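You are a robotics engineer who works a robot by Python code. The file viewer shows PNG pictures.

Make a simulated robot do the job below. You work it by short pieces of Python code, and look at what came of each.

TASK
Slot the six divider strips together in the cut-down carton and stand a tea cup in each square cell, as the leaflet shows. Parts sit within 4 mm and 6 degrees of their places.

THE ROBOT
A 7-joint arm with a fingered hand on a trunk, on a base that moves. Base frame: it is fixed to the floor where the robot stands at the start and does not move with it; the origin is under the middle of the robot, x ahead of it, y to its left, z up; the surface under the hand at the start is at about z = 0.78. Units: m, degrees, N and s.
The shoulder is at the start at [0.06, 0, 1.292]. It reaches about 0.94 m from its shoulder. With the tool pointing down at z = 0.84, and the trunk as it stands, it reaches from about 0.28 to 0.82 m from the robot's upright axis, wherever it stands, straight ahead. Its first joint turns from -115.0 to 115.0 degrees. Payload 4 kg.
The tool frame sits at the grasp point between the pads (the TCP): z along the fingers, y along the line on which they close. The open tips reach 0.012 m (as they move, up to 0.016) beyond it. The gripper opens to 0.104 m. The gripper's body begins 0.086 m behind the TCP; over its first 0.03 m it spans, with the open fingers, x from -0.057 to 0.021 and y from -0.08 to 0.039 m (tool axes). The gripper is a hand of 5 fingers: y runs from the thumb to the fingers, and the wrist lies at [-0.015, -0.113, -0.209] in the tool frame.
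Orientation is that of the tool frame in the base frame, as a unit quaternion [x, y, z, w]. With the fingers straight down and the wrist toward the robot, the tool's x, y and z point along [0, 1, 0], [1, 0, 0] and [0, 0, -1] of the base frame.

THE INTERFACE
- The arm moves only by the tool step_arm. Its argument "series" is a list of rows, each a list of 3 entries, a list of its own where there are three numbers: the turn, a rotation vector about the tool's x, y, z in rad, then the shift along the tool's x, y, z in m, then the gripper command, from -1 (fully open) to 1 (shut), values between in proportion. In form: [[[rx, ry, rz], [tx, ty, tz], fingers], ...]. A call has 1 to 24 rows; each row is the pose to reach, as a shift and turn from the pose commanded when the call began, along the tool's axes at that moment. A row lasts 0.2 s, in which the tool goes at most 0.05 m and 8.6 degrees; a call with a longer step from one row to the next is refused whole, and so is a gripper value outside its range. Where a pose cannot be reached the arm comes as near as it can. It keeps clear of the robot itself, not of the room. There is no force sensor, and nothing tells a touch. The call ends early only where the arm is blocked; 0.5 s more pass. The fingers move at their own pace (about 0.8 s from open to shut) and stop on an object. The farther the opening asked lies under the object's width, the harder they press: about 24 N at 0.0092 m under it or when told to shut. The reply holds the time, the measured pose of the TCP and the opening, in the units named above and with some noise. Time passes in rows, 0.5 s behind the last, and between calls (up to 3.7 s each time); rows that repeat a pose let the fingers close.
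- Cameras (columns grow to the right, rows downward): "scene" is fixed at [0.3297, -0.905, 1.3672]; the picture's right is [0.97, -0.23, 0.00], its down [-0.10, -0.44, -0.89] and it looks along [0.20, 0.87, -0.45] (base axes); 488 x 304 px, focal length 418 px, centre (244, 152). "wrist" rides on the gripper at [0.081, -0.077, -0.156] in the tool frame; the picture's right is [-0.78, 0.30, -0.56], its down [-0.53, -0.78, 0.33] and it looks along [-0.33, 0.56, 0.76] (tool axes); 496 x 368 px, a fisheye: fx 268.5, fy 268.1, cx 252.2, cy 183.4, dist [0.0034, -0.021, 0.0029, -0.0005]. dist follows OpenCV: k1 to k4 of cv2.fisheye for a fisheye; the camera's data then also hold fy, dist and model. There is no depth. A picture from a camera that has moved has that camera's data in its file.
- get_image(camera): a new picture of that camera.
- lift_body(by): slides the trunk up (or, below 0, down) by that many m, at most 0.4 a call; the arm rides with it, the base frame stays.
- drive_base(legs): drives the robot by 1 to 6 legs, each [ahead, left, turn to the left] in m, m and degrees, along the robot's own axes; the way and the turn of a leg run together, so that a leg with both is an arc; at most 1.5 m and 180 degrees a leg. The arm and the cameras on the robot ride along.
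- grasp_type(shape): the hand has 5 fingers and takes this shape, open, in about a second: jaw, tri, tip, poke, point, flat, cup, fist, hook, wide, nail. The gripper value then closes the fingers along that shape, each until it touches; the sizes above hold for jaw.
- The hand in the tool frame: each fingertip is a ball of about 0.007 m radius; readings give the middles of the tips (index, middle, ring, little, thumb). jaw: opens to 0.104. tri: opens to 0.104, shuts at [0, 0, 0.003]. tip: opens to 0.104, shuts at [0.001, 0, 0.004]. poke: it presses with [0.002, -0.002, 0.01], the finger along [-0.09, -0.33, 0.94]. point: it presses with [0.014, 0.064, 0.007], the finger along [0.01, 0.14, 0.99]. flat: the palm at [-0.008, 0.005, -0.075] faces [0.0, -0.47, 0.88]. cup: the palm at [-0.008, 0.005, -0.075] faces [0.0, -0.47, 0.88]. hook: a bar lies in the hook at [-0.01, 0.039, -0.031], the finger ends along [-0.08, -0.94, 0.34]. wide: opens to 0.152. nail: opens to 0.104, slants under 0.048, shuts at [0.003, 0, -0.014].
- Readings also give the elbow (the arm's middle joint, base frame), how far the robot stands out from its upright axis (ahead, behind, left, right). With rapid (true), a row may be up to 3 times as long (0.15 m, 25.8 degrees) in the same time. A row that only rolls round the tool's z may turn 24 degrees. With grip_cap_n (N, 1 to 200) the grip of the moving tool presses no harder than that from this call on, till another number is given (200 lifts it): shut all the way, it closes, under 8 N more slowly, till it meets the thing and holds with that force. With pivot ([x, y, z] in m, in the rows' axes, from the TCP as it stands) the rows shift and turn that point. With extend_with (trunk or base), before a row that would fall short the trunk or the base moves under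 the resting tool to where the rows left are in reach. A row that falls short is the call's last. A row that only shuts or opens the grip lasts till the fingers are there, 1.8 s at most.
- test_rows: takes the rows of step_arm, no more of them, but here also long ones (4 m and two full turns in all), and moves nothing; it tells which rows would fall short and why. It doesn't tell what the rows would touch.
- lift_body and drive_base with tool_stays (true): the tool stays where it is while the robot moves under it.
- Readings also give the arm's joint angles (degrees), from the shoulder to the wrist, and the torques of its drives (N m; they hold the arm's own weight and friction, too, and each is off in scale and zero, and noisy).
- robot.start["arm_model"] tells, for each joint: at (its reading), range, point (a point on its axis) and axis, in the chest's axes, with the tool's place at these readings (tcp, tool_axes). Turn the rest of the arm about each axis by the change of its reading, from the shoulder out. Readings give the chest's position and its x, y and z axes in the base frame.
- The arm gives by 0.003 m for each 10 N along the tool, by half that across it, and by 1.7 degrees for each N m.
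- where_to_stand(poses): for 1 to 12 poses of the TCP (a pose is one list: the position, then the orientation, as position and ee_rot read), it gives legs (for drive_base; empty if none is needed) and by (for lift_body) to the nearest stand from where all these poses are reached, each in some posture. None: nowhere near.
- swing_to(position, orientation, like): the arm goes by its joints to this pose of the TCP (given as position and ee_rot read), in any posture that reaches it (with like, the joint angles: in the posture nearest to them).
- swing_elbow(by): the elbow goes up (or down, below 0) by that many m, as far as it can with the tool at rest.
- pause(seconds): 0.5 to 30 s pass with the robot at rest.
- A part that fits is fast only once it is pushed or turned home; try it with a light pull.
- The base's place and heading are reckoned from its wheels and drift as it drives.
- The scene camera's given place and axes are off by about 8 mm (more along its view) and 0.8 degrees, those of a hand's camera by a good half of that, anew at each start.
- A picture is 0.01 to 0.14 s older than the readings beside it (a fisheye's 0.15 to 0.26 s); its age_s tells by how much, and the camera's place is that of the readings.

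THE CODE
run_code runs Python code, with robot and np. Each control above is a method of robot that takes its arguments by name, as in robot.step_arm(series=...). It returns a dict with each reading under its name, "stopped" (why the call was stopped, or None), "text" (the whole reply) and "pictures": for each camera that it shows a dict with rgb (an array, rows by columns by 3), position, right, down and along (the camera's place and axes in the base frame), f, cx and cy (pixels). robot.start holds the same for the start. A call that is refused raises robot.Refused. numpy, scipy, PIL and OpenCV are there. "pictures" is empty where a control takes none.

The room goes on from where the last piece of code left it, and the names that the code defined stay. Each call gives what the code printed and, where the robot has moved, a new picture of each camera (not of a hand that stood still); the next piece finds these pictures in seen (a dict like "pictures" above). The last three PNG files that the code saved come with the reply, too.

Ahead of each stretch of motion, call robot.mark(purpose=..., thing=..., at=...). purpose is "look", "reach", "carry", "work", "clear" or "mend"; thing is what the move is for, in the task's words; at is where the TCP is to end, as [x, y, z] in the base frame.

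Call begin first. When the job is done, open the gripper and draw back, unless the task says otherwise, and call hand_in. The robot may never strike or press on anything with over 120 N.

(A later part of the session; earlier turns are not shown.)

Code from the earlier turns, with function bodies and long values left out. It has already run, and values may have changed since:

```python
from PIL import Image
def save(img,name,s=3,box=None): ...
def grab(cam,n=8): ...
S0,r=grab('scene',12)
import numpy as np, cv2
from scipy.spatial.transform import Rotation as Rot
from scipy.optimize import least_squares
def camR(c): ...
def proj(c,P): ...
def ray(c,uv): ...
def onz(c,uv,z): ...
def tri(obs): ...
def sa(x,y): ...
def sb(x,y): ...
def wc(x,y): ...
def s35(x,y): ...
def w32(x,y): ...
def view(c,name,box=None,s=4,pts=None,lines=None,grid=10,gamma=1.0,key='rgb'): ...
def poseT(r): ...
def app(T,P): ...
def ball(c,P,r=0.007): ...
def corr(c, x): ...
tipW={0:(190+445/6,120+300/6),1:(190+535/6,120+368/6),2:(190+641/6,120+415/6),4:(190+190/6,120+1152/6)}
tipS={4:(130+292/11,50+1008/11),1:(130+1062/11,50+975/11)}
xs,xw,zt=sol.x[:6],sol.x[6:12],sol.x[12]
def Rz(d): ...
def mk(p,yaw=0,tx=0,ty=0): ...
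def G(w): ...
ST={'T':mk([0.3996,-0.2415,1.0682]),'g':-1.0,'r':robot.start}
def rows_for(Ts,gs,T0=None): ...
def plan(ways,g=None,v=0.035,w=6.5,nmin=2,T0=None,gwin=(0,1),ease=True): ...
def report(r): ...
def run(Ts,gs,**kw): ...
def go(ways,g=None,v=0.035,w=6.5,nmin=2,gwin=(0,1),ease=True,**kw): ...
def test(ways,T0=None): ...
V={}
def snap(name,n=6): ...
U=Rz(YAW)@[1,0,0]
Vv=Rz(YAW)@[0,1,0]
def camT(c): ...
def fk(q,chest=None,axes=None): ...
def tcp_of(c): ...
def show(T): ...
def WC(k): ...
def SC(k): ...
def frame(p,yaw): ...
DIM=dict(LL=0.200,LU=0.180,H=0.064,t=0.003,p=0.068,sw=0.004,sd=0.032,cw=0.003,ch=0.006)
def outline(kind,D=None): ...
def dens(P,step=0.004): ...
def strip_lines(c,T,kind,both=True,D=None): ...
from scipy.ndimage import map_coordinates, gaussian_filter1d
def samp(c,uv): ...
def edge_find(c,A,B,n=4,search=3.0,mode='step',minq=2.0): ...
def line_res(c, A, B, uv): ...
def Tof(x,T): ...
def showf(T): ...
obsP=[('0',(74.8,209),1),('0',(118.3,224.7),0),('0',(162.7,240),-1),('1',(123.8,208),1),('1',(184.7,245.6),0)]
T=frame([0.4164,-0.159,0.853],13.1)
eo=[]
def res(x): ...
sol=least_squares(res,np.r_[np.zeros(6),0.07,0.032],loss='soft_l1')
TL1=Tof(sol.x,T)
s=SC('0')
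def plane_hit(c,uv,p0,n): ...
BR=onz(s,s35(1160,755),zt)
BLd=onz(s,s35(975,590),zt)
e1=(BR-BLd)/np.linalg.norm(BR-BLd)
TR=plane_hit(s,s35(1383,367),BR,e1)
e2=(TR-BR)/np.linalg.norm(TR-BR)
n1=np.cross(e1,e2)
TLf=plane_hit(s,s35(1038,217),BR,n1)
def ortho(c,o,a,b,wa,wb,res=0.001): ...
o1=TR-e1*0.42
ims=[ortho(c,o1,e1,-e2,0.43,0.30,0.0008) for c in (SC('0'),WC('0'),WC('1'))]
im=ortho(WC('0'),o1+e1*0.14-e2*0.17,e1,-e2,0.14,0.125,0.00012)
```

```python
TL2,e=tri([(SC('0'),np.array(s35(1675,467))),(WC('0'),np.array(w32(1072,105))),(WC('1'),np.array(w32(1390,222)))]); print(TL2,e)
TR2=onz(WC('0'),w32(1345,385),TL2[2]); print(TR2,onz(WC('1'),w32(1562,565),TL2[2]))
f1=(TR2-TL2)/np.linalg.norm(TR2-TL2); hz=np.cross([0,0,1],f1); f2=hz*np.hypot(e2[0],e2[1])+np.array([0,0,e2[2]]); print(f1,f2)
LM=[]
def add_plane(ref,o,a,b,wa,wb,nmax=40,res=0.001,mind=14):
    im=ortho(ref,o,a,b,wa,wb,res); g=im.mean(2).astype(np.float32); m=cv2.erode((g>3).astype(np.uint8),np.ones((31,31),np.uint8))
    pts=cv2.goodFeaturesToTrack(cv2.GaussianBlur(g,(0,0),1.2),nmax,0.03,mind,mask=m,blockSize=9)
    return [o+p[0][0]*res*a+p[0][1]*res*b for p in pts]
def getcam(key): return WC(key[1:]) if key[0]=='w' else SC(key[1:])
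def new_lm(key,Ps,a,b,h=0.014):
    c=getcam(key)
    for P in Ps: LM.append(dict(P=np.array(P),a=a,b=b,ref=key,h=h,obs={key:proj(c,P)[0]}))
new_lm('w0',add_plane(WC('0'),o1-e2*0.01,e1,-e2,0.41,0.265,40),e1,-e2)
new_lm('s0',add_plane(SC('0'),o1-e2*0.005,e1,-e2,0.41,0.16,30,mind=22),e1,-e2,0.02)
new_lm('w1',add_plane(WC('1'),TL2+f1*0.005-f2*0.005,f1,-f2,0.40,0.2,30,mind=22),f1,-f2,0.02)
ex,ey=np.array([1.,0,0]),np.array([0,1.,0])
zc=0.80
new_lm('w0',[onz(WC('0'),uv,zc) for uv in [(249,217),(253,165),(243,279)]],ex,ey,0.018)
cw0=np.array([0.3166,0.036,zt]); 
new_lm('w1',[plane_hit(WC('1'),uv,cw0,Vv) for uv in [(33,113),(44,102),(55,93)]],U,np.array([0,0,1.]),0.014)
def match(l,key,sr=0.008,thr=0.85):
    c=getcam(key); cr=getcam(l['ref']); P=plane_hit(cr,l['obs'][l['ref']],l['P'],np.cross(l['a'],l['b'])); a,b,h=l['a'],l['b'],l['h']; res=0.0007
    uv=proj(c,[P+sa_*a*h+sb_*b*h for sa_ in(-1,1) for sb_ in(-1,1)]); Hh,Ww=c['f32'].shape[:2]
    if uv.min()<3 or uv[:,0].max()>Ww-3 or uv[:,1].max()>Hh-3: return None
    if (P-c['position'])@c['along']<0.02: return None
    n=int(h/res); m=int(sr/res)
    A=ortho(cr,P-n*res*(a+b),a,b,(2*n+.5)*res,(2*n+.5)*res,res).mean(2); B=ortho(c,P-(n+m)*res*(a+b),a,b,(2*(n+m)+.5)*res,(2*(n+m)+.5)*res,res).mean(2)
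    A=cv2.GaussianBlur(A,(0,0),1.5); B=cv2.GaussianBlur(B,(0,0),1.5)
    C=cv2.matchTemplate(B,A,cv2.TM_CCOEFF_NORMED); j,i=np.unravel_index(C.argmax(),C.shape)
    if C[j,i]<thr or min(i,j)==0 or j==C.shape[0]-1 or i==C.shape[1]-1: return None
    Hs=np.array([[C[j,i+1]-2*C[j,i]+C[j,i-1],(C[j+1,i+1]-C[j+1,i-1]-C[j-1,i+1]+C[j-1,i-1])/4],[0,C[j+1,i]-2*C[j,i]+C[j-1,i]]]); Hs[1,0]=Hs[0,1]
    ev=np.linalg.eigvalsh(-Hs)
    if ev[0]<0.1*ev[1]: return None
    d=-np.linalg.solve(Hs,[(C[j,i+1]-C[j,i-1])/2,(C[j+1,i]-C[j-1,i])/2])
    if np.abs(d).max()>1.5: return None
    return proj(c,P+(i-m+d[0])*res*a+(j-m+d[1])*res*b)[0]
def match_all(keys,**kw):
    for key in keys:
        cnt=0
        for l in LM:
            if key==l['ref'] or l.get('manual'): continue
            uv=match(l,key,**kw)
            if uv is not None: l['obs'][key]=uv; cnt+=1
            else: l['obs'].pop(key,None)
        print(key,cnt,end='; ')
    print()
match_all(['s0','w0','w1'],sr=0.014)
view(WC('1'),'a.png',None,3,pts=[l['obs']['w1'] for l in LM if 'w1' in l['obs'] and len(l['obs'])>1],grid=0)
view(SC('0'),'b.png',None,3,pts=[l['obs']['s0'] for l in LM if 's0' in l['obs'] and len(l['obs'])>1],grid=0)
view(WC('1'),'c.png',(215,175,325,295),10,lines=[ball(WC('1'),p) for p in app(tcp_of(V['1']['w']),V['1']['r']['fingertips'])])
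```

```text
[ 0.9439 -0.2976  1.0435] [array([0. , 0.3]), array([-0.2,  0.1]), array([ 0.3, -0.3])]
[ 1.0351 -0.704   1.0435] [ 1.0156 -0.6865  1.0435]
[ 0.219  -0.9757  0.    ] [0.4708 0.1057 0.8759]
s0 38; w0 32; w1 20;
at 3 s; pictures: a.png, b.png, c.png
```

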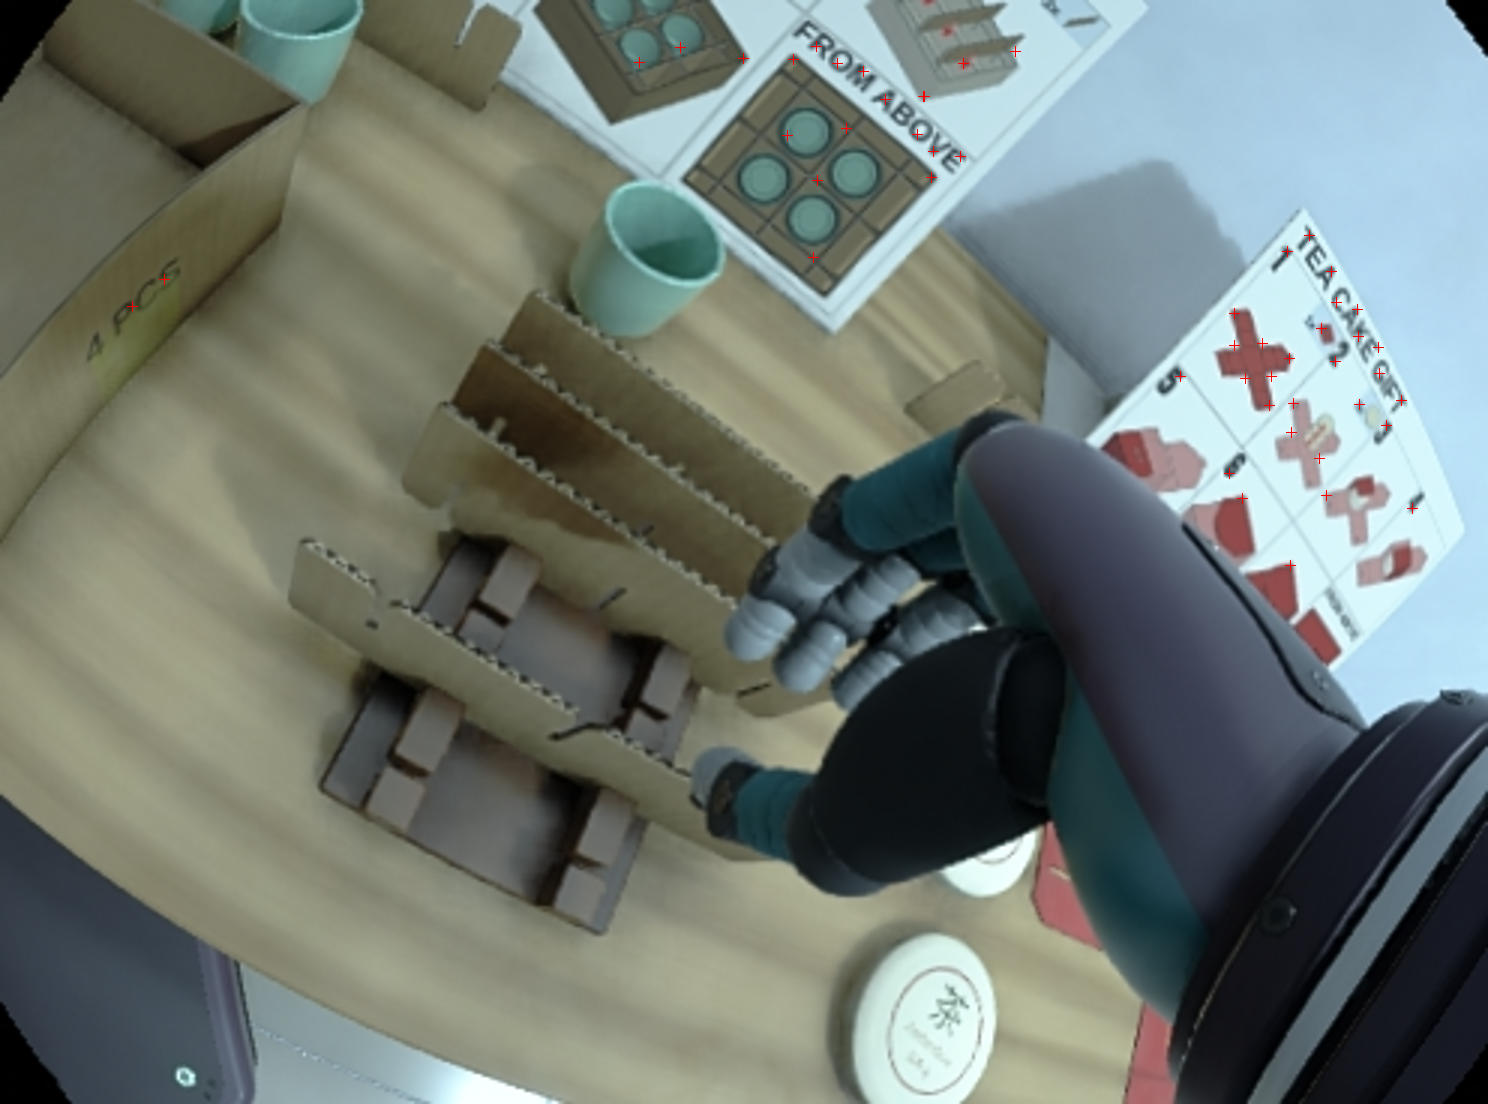

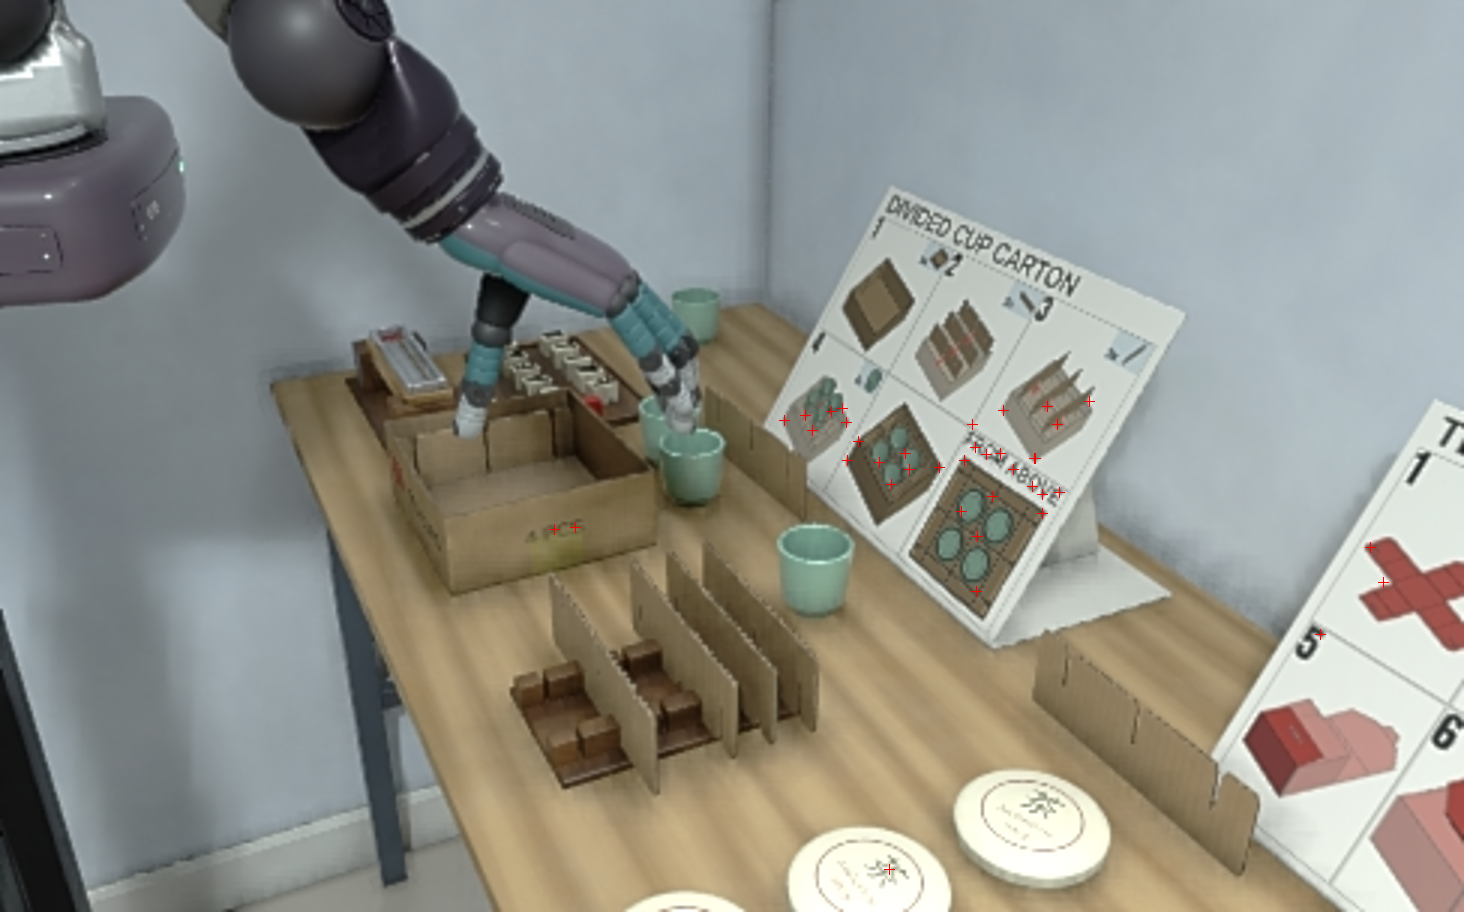

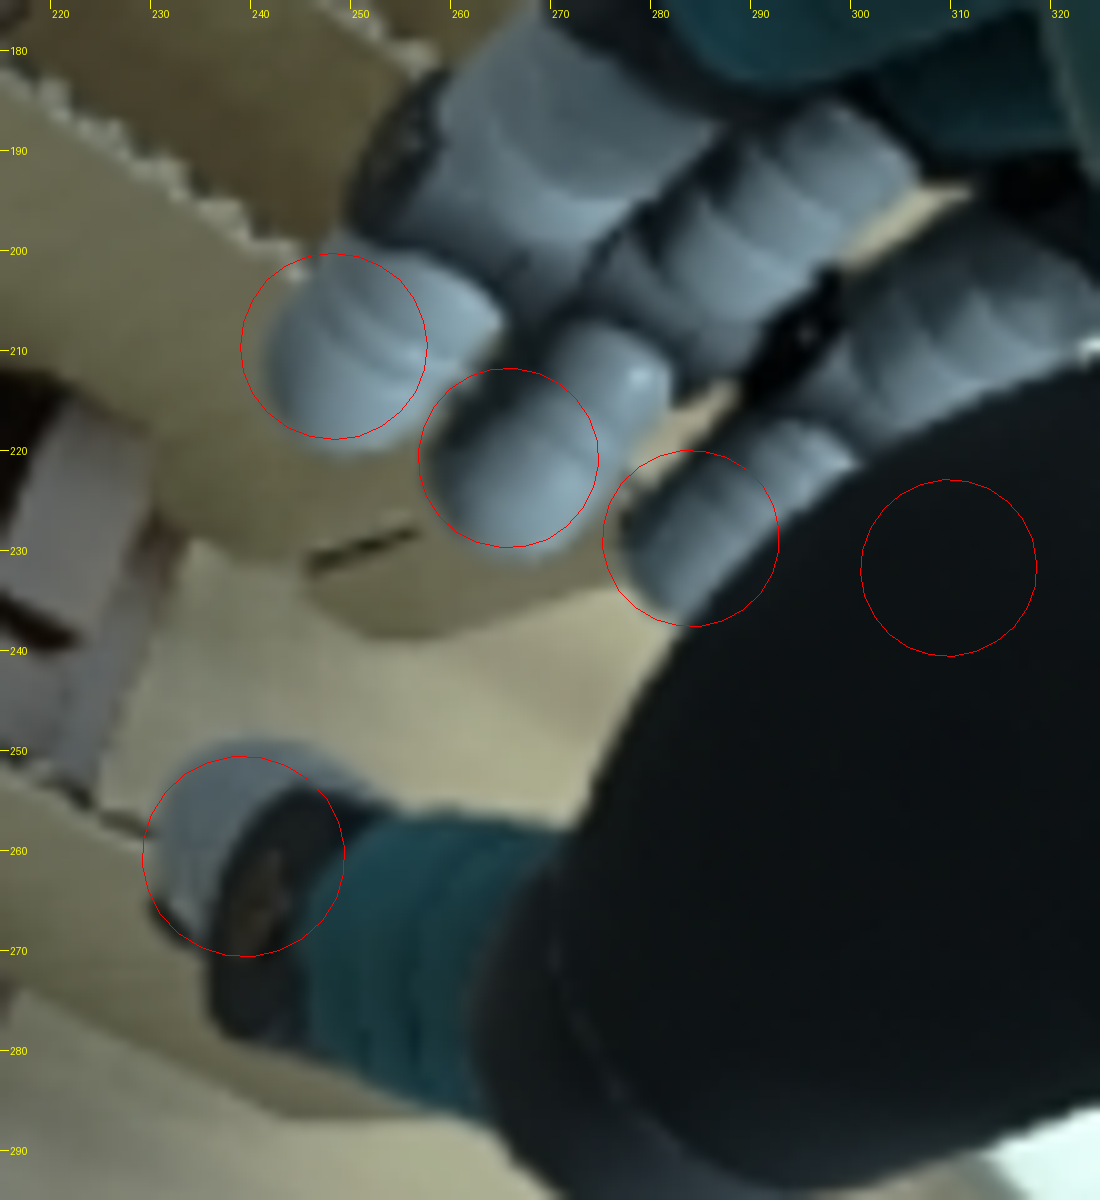

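```python
from scipy.sparse import lil_matrix
DV={}
def WC(k): return corr(corr(V[k]['w'],DV.get(k,np.zeros(6))),xw)
def man(name,obs,sig=0.6,z=None):
    P,e=tri([(getcam(k),np.array(uv)) for k,uv in obs.items()])
    LM[:]=[l for l in LM if l.get('manual')!=name]
    LM.append(dict(P=P,ref=None,manual=name,obs={k:np.array(v,float) for k,v in obs.items()},sig=sig,z=z))
man('rack nr',{'s0':sb(280,975),'w0':w32(458,866),'w1':w32(641,997)},z=0)
man('rack nl',{'s0':sb(100,660),'w0':(73.2,247.8),'w1':(106.3,262.8)},z=0)
man('carton fr bot',{'s0':sa(1088,860),'w0':wc(272,805),'w1':w32(298,242)},z=0,sig=1)
man('carton fr top',{'s0':sa(1075,605),'w0':wc(245,628),'w1':w32(322,106)},sig=1)
man('leaf BR',{'s0':s35(1160,755),'w0':wc(1335,712),'w1':w32(890,354)},z=0)
man('L1 s0',{'s0':(199.4,224.2),'w0':(118.3,224.7),'w1':(184.7,245.6)})
man('L1 s+',{'w0':(74.8,209),'w1':(123.8,208),'s0':(188.3,207.8)},sig=0.8)
man('U3 tl',{'s0':sb(748,150),'w0':wc(672,857),'w1':w32(573,311)},sig=1)
man('U1 tl',{'s0':sb(503,203),'w0':wc(550,1100),'w1':w32(473,430)},sig=1)
man('L2 TL',{'s0':s35(1675,467),'w0':w32(1072,105),'w1':w32(1390,222)})
TIP=[('w','0',i,uv) for i,uv in tipW.items()]+[('s','0',i,uv) for i,uv in tipS.items()]+[('w','1',0,(249.5,211.2)),('w','1',1,(266.6,222)),('w','1',4,(240,259)),('s','1',4,(190.3,191.7))]
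def BA(verbose=True):
    global xs,xw,zt
    Ls=[l for l in LM if len(l['obs'])>1]
    wk=sorted({k[1:] for l in Ls for k in l['obs'] if k[0]=='w'}|{t[1] for t in TIP}); nv=len(wk); o=13+6*nv
    keys=sorted({k for l in Ls for k in l['obs']})
    idx={k:[i for i,l in enumerate(Ls) if k in l['obs']] for k in keys}
    uvs={k:np.array([Ls[i]['obs'][k] for i in idx[k]]) for k in keys}; sg={k:np.array([Ls[i].get('sig',0.3) for i in idx[k]])[:,None] for k in keys}
    zi=[i for i,l in enumerate(Ls) if l.get('z') is not None]
    def res(x):
        X=x[o:].reshape(-1,3); r=[]; cw={k:corr(V[k]['w'],x[13+6*i:19+6*i]) for i,k in enumerate(wk)}; s=corr(S0,x[:6])
        for k in keys:
            c=s if k[0]=='s' else corr(cw[k[1:]],x[6:12]); r.append(((proj(c,X[idx[k]])-uvs[k])/sg[k]).ravel())
        r.append([(X[i,2]-x[12]-Ls[i]['z'])/0.001 for i in zi])
        for cam,k,i,uv in TIP:
            P=app(tcp_of(cw[k]),V[k]['r']['fingertips'][i]); c=s if cam=='s' else corr(cw[k],x[6:12]); r.append((proj(c,P)[0]-uv)/1.0)
        r+=[x[:3]/0.008,x[3:6]/0.006,x[6:9]/0.005,x[9:12]/0.003,[(x[12]-0.78)/0.005],x[13:o]/np.tile([0.0012]*3+[0.0005]*3,nv)]
        return np.concatenate(r)
    x0=np.r_[xs,xw,zt,np.concatenate([DV.get(k,np.zeros(6)) for k in wk]),np.concatenate([l['P'] for l in Ls])]
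    n=len(res(x0)); Sp=lil_matrix((n,len(x0)),dtype=int); Sp[:,:o]=1; row=0
    for k in keys:
        for i in idx[k]: Sp[row:row+2,o+3*i:o+3*i+3]=1; row+=2
    for i in zi: Sp[row,o+3*i+2]=1; row+=1
    from scipy.optimize._numdiff import approx_derivative, group_columns
    gr=group_columns(Sp); x=x0.copy()
    for it in range(12):
        r=res(x); J=approx_derivative(res,x,method='2-point',abs_step=1e-6,sparsity=(Sp,gr)).toarray(); w=1/(1+(r/2.0)**2); w[-(13+6*nv):]=1
        Hh=J.T@(J*w[:,None]); Hh[np.diag_indices_from(Hh)]+=10.; dx=-np.linalg.solve(Hh,J.T@(w*r)); x+=dx
        if np.abs(dx[:o]).max()<2e-6: break
    sd=np.sqrt(np.diag(np.linalg.inv(Hh))); r=res(x)
    xs,xw,zt=x[:6],x[6:12],x[12]
    for i,k in enumerate(wk): DV[k]=x[13+6*i:19+6*i]
    for l,P in zip(Ls,x[o:].reshape(-1,3)): l['P']=P
    if verbose:
        f=lambda a:str(np.round(np.r_[np.degrees(a[:3]),a[3:6]*1000],2))
        print('scene',f(xs),'sd',f(sd[:6])); print('wrist',f(xw),'sd',f(sd[6:12])); print('table',zt,sd[12],'med|r|',np.median(np.abs(r)),'n>3',(np.abs(r)>3).sum(),len(r))
        for k in wk: print(' ',k,f(DV[k]))
BA()
match_all(['s0','w0','w1'],sr=0.008); BA()
for l in LM:
    if l.get('manual'): print(l['manual'],l['P'],{k:np.round(proj(getcam(k),l['P'])[0]-uv,1) for k,uv in l['obs'].items()})
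```

```text
scene [ 0.11  0.55  0.09  0.05 -1.83  0.79] sd [0.18 0.2  0.2  3.04 2.65 3.49]
wrist [ 0.11  0.12 -0.21 -1.06 -0.55 -0.36] sd [0.2  0.16 0.18 0.63 0.85 1.06]
table 0.7831511220075613 0.0016860893067043871 med|r| 0.07439499747405875 n>3 0 419
  0 [-0.01  0.02 -0.01  0.26  0.08  0.18]
  1 [ 0.02 -0.01 -0.   -0.27 -0.13 -0.11]
s0 38; w0 32; w1 20; 
scene [ 0.11  0.56  0.09  0.05 -1.82  0.72] sd [0.18 0.2  0.2  3.04 2.65 3.49]
wrist [ 0.11  0.12 -0.2  -1.06 -0.54 -0.36] sd [0.2  0.16 0.18 0.63 0.85 1.06]
table 0.7831395181385631 0.001686227995783665 med|r| 0.07227246109512939 n>3 0 419
  0 [-0.01  0.02 -0.01  0.26  0.08  0.18]
  1 [ 0.02 -0.02 -0.   -0.27 -0.13 -0.12]
rack nr [ 0.3787 -0.2301  0.7834] {'s0': array([-0. ,  0.2]), 'w0': array([0. , 0.1]), 'w1': array([-0.1, -0.1])}
rack nl [ 0.3521 -0.114   0.7831] {'s0': array([ 0.1, -0.1]), 'w0': array([0.3, 0.1]), 'w1': array([-0.2, -0. ])}
carton fr bot [0.5006 0.0792 0.7831] {'s0': array([-0.2,  0.3]), 'w0': array([0. , 0.6]), 'w1': array([ 0.2, -0.6])}
carton fr top [0.4986 0.0797 0.8608] {'s0': array([-0.4,  0.7]), 'w0': array([-0.4, -0.1]), 'w1': array([ 0.4, -0.2])}
leaf BR [ 0.7343 -0.1452  0.783 ] {'s0': array([-0.2,  0.1]), 'w0': array([ 0. , -0.4]), 'w1': array([0.1, 0.1])}
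L1 s0 [ 0.4145 -0.1603  0.8245] {'s0': array([ 0.1, -0.2]), 'w0': array([0.4, 0.6]), 'w1': array([-0.2, -0.3])}
L1 s+ [ 0.3987 -0.0912  0.824 ] {'w0': array([ 0.3, -0.1]), 'w1': array([-0.2,  0. ]), 's0': array([ 0.1, -0.1])}
U3 tl [ 0.5193 -0.0445  0.8551] {'s0': array([ 0.1, -0.1]), 'w0': array([0.5, 0.4]), 'w1': array([-0.2, -0.3])}
U1 tl [ 0.4566 -0.0583  0.8569] {'s0': array([-0. , -0.1]), 'w0': array([0.3, 0.2]), 'w1': array([-0.2, -0.1])}
L2 TL [ 0.9448 -0.2968  1.0438] {'s0': array([0., 0.]), 'w0': array([-0.3, -0. ]), 'w1': array([0.2, 0. ])}
at 3 s; pictures: none, as the robot has not moved
```

```python
def fit_model(T,segs,pts=(),prior=None,free=(),D=None,iters=3,search=(3,2,1.5),draw=None,extra=None,verbose=True):
    # segs: (cam, fn(D)->(A,B) in object frame, n, mode[,sigma]); pts: (cam, fn(D)->P, uv, sigma); prior: sigmas of the 6 pose numbers about T
    D=dict(D or DIM); Tp=T.copy(); x=np.r_[np.zeros(6),[D[k] for k,_ in free]]; d0=x[6:].copy()
    prior=np.array(prior if prior is not None else [0.01]*3+[0.05]*3)
    mkD=lambda x:{**D,**{k:v for (k,_),v in zip(free,x[6:])}}
    for it in range(iters):
        T=Tof(x,Tp); Dn=mkD(x); ob=[]
        for si,sg in enumerate(segs):
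            c,fn,n,mode=sg[:4]; sig=sg[4] if len(sg)>4 else 0.4
            for uv,t,q in edge_find(c,*app(T,fn(Dn)),n=n,search=search[min(it,len(search)-1)],mode=mode,minq=1.0): ob.append((c,fn,uv,ray(c,uv),sig,si))
        def res(x):
            T=Tof(x,Tp); Dn=mkD(x); r=[]
            for c,fn,uv,d,sig,si in ob:
                A,B=app(T,fn(Dn))-c['position']; nr=np.cross(A,B); r.append(d@nr/np.linalg.norm(nr)*c['f']/sig)
            for c,fn,uv,sig in pts: r+=list((proj(c,app(T,fn(Dn)))[0]-uv)/sig)
            if extra: r+=list(extra(T,Dn))
            return np.r_[r,x[:6]/prior,[(v-v0)/s for (k,s),v,v0 in zip(free,x[6:],d0)]]
        sol=least_squares(res,x,loss='soft_l1',x_scale=1e-3); x=sol.x
    sd=np.sqrt(np.diag(np.linalg.inv(sol.jac.T@sol.jac))); T=Tof(x,Tp); Dn=mkD(x)
    if verbose:
        print(showf(T),'sd mm',np.round(sd[:3]*1000,2),'deg',np.round(np.degrees(sd[3:6]),2),{k:(round(Dn[k]*1000,2),round(s*1000,2)) for (k,_),s in zip(free,sd[6:])})
        print('  res px',{si:[round(float(sol.fun[i]*o[4]),1) for i,o in enumerate(ob) if o[5]==si] for si in range(len(segs))},'rest',np.round(sol.fun[len(ob):-6-len(free)],1))
    fit_model.ob=ob
    return T,Dn
def obs_of(c): return [o[2] for o in fit_model.ob if o[0] is c]
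top=lambda a,b,sx=0:(lambda D:[[sx*D['t']/2,a,0],[sx*D['t']/2,b,0]])
bot=lambda a,b,sx=-1:(lambda D:[[sx*D['t']/2,a,-D['H']],[sx*D['t']/2,b,-D['H']]])
end=lambda sy,sx,K='LL',z0=0.008,z1=0.056:(lambda D:[[sx*D['t']/2,sy*D[K]/2,-z0],[sx*D['t']/2,sy*D[K]/2,-z1]])
slotb=lambda i,sx=0:(lambda D:[sx*D['t']/2,i*D['p'],-D['sd']])
s0,s1,w0,w1=SC('0'),SC('1'),WC('0'),WC('1')
T=frame([0.4147,-0.1603,0.856],12.9)
segs=[(w0,top(.063,.008),3,'tex'),(w0,top(-.008,-.063),3,'tex'),(w1,top(.063,.008),3,'tex'),(w1,top(.095,.078),1,'tex'),(w1,top(-.008,-.04),2,'tex'),
(w1,end(1,-1),2,'step'),(w1,bot(.095,.06),2,'step'),(w0,end(1,-1),1,'step'),(w0,end(-1,-1),1,'step'),(w0,bot(-.07,-.095),1,'step'),(w0,bot(.095,.065),1,'step'),(w1,bot(-.065,-.095),1,'step'),
(s0,end(1,-1),2,'step'),(s0,end(-1,1),2,'step'),(s0,bot(-.065,-.095),1,'step'),(s0,bot(.095,.065),1,'step'),(s0,top(-.01,-.06,1),2,'step')]
pts=[(WC(k),slotb(i),np.array(uv),0.5) for k,uv,i in obsP]+[(s0,slotb(0),np.array((199.4,224.2)),0.5)]
TL1,D1=fit_model(T,segs,pts,prior=[.01,.01,.01,.003,.03,.03],free=[('LL',.003),('H',.003),('p',.002),('sd',.003)])
Tr=frame([0.7585,-0.311,zt+0.064],13.2)
segs=[(s0,bot(.095,-.095),6,'step'),(s0,end(1,-1),2,'step'),(s0,end(-1,1),2,'step'),(s0,top(-.078,-.095,1),1,'step'),(s0,top(-.01,-.06,1),3,'step'),(w0,bot(.095,-.03),4,'step'),(w0,end(1,-1),2,'step'),(w0,top(-.01,-.06,1),2,'step'),(w1,end(1,-1),2,'step'),(w1,bot(.095,.07),1,'step')]
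pts=[(s0,slotb(1),np.array((354.4,228.2)),.5),(s0,slotb(0),np.array((377.5,247.3)),.5),(s0,slotb(-1),np.array((403.9,268.6)),.5)]
TLr,D2=fit_model(Tr,segs,pts,prior=[.01,.01,.01,.003,.003,.03],free=[('LL',.003),('H',.003),('p',.002),('sd',.003)])
view(s0,'a.png',(330,200,440,304),11,lines=strip_lines(s0,TLr,'L',D=D2),pts=obs_of(s0))
view(s0,'b.png',(165,175,280,270),11,lines=strip_lines(s0,TL1,'L',D=D1))
view(w1,'c.png',(85,165,270,295),8,lines=strip_lines(w1,TL1,'L',D=D1))
```

```text
[ 0.4154 -0.1602  0.8566] yaw, lean(about y), slope(about x) [12.86  1.29  0.  ] sd mm [0.43 0.31 1.33] deg [0.17 0.67 0.13] {'LL': (np.float64(202.49), np.float64(0.8)), 'H': (np.float64(64.12), np.float64(2.29)), 'p': (np.float64(71.01), np.float64(0.46)), 'sd': (np.float64(32.43), np.float64(1.29))}
  res px {0: [-0.1, 0.1, -0.0], 1: [-0.5, 0.0, 0.2], 2: [-0.4, -0.0, -0.0], 3: [0.1], 4: [-0.0, -0.1], 5: [0.1, 0.1], 6: [-0.3, 1.0], 7: [-0.0], 8: [0.1], 9: [0.0], 10: [-0.2], 11: [-0.1], 12: [0.1, -0.4], 13: [-0.1, 0.1], 14: [], 15: [0.1], 16: [0.7, 0.4]} rest [ 0.6 -0.4  1.   1.2 -0.6 -0.3 -0.4 -0.3 -0.3 -0.7  0.4 -0.2]
[ 0.7612 -0.3072  0.8439] yaw, lean(about y), slope(about x) [12.89  0.01  0.02] sd mm [0.86 0.69 1.07] deg [0.17 0.17 0.37] {'LL': (np.float64(202.35), np.float64(1.48)), 'H': (np.float64(65.87), np.float64(0.73)), 'p': (np.float64(71.29), np.float64(0.84)), 'sd': (np.float64(32.43), np.float64(0.94))}
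  res px {0: [-0.0, -0.0, -0.0, -0.0, 0.1, 0.1], 1: [-0.1, -0.1], 2: [-0.9, 0.2], 3: [0.1], 4: [0.0, -0.1, 0.0], 5: [-0.0, 0.1, -0.0, 0.1], 6: [-0.0, 0.2], 7: [0.0, -0.1], 8: [-0.0, -0.0], 9: [-0.1]} rest [ 0.9  0.1  0.5 -0.3 -0.   0.3]
at 3 s; pictures: a.png, b.png, c.png
```

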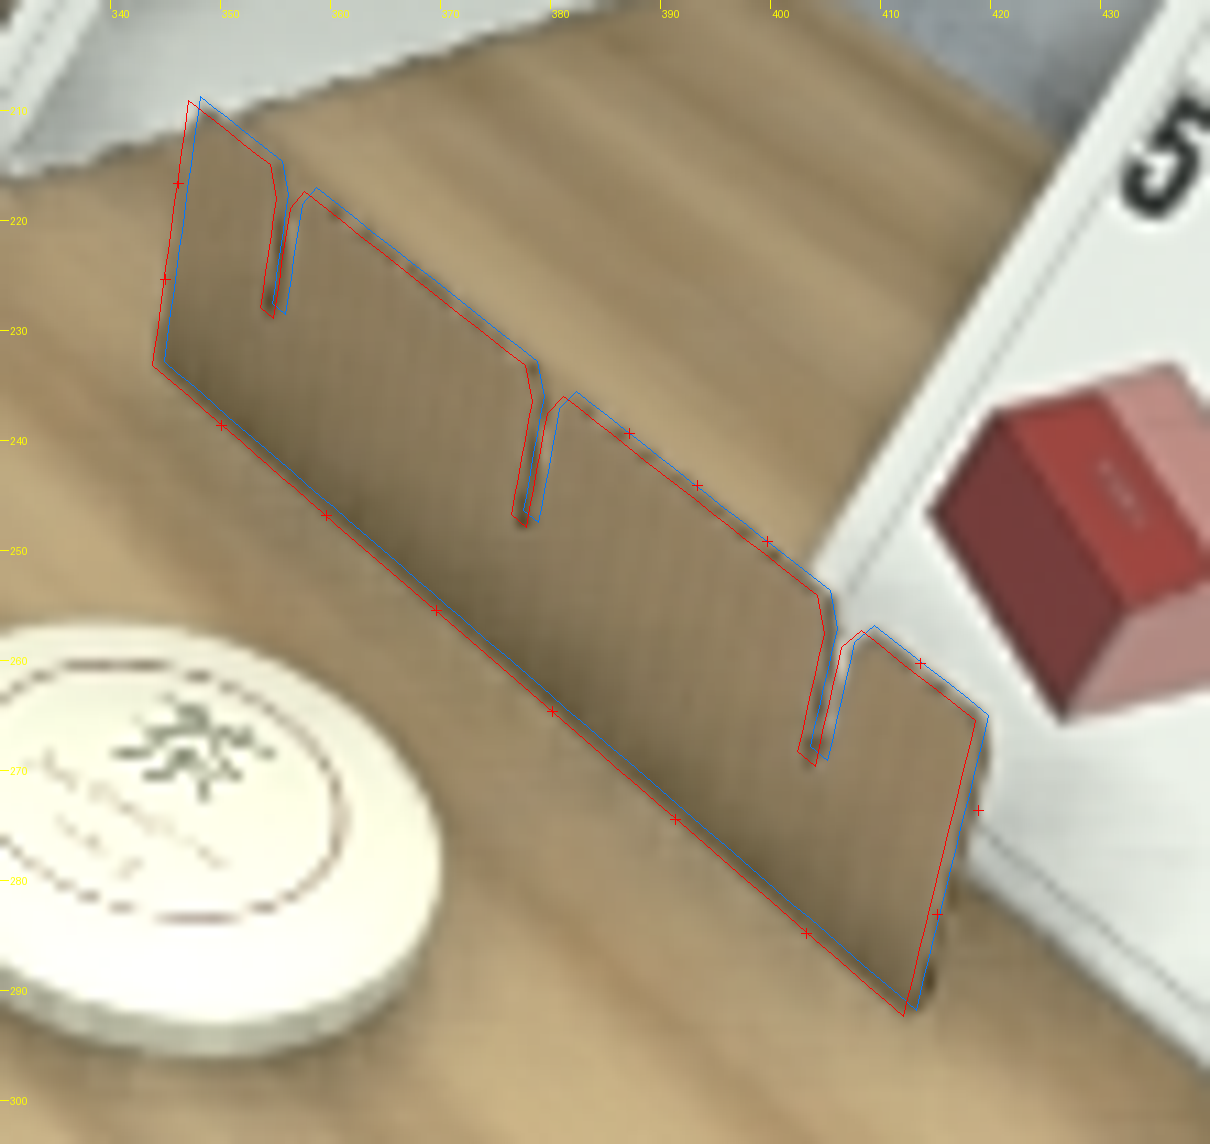

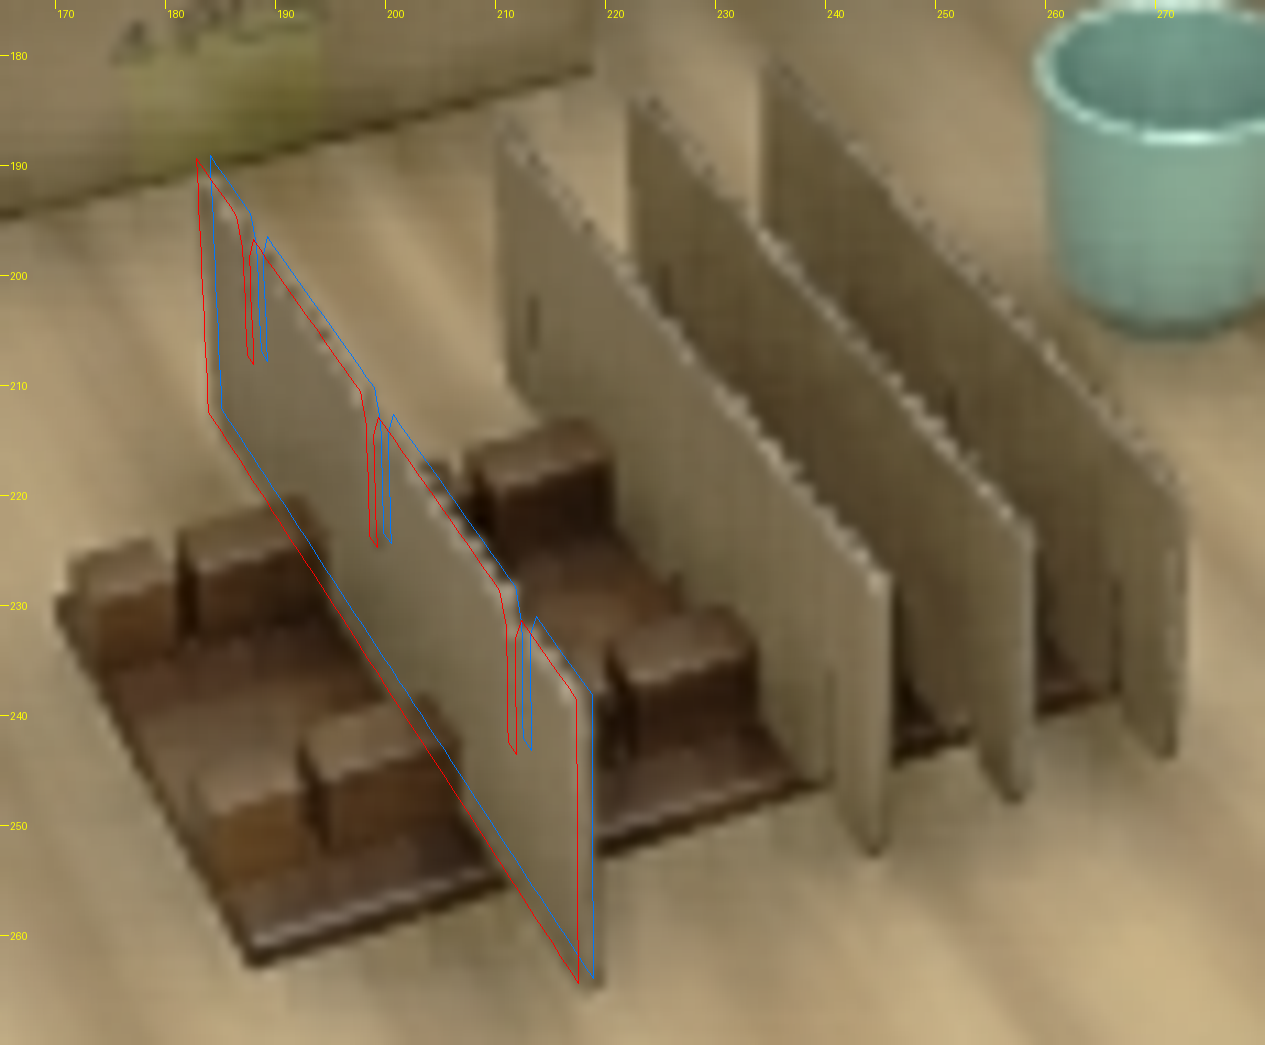

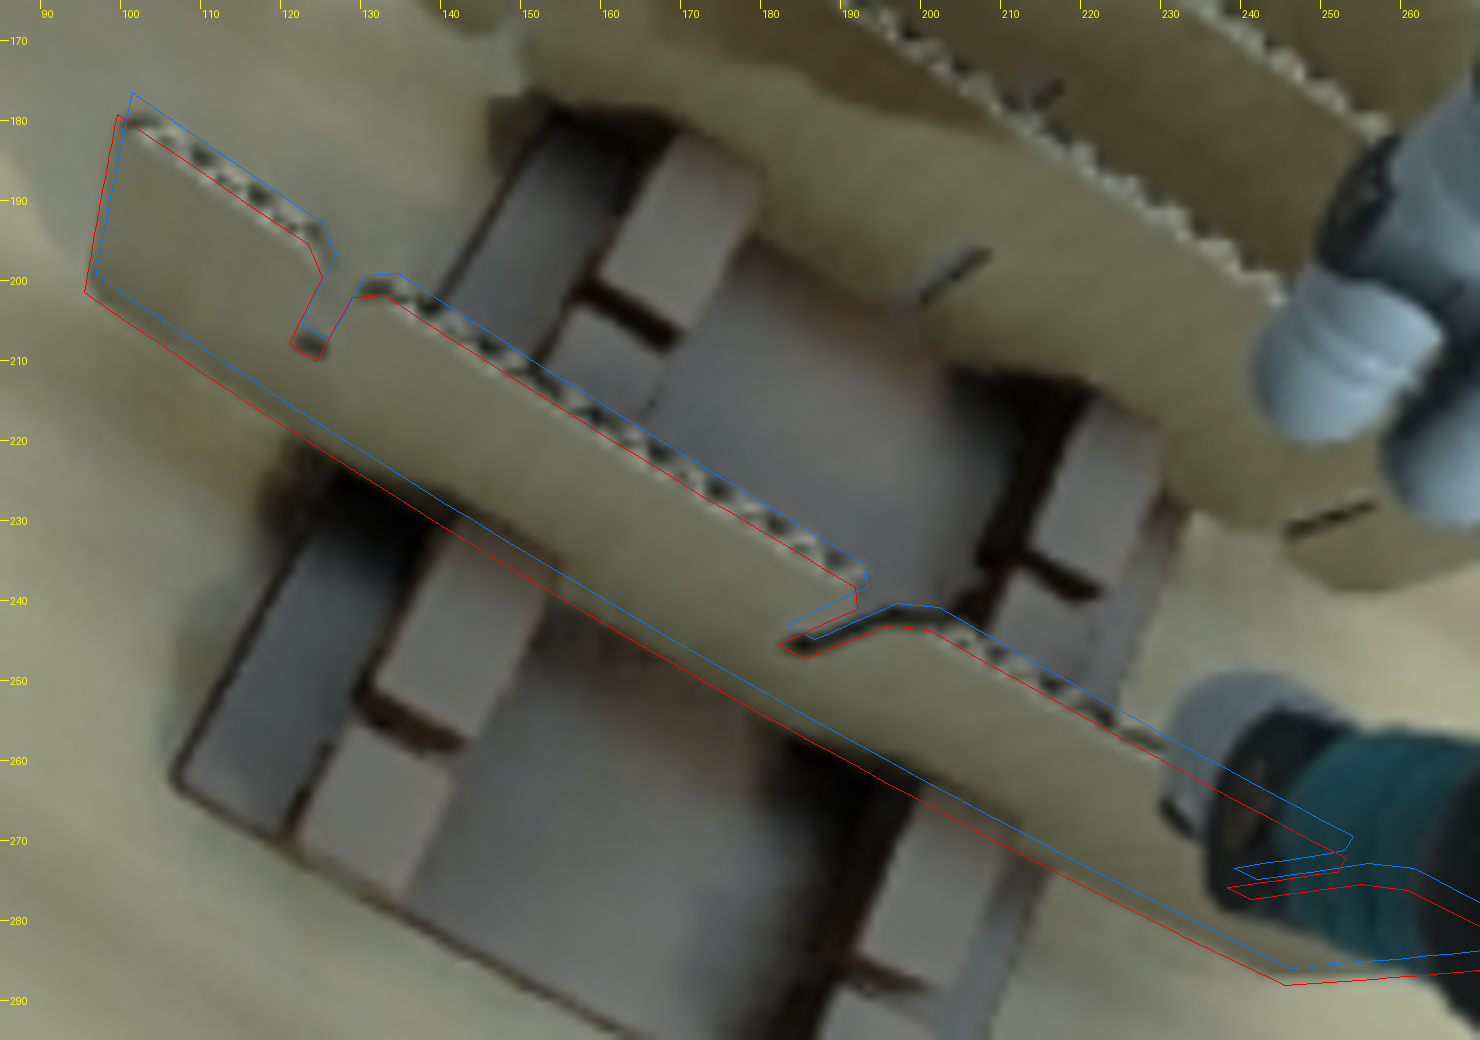

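```python
DIM.update(LL=0.202,LU=0.182,p=0.0707,H=0.065,sd=0.0325)
YAW=12.9; U=Rz(YAW)@[1,0,0]; Vv=Rz(YAW)@[0,1,0]; Z=np.array([0,0,1.])
pg=np.array([0.4153,-0.1602,0.849])-0.018*Vv
robot.mark(purpose='reach',thing='slots-up divider strip in the rack',at=[float(a) for a in pg])
Ts,gs=plan([mk(pg+0.03*Z,YAW),mk(pg,YAW)],v=0.022)
Ts+=[Ts[-1]]; gs+=[1.0]
r=run(Ts,gs,grip_cap_n=12); print(r['fingertips'])
w,s=snap('2'); print(show(tcp_of(w)),'|',show(ST['T']))
view(WC('2'),'a.png',(90,130,340,330),6.4,lines=strip_lines(WC('2'),TL1,'L',D=D1)); view(SC('2'),'b.png',(160,160,280,275),11,lines=strip_lines(s0,TL1,'L',D=D1))
```

```text
t 5.6 pos [0.4196, -0.1758, 0.849] err(base mm) [0.3 1.9 0. ] rot err(tool deg) [-0.16 -0.02 -0.17] gap 0.0 stopped None
   q [88.2, 92.7, 47.7, 109.3, 38.2, -18.2, -136.4] tau [-0.43, -15.21, 6.78, 2.78, 0.24, 0.49, 0.06] elbow [0.0691, -0.349, 1.2734] chest z 1.2915
[[0.0061, 0.0063, 0.0042], [-0.0118, 0.005, 0.0053], [-0.0277, 0.0062, -0.0002], [-0.0434, 0.0039, -0.0123], [-0.0002, -0.0089, 0.0028]]
[ 0.4183 -0.1759  0.8495] yaw,pitch,roll [13.06 -0.29  0.11] | [ 0.4193 -0.1777  0.849 ] yaw,pitch,roll [12.9  0.   0. ]
at 6 s; pictures: scene, wrist, a.png, b.png
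```

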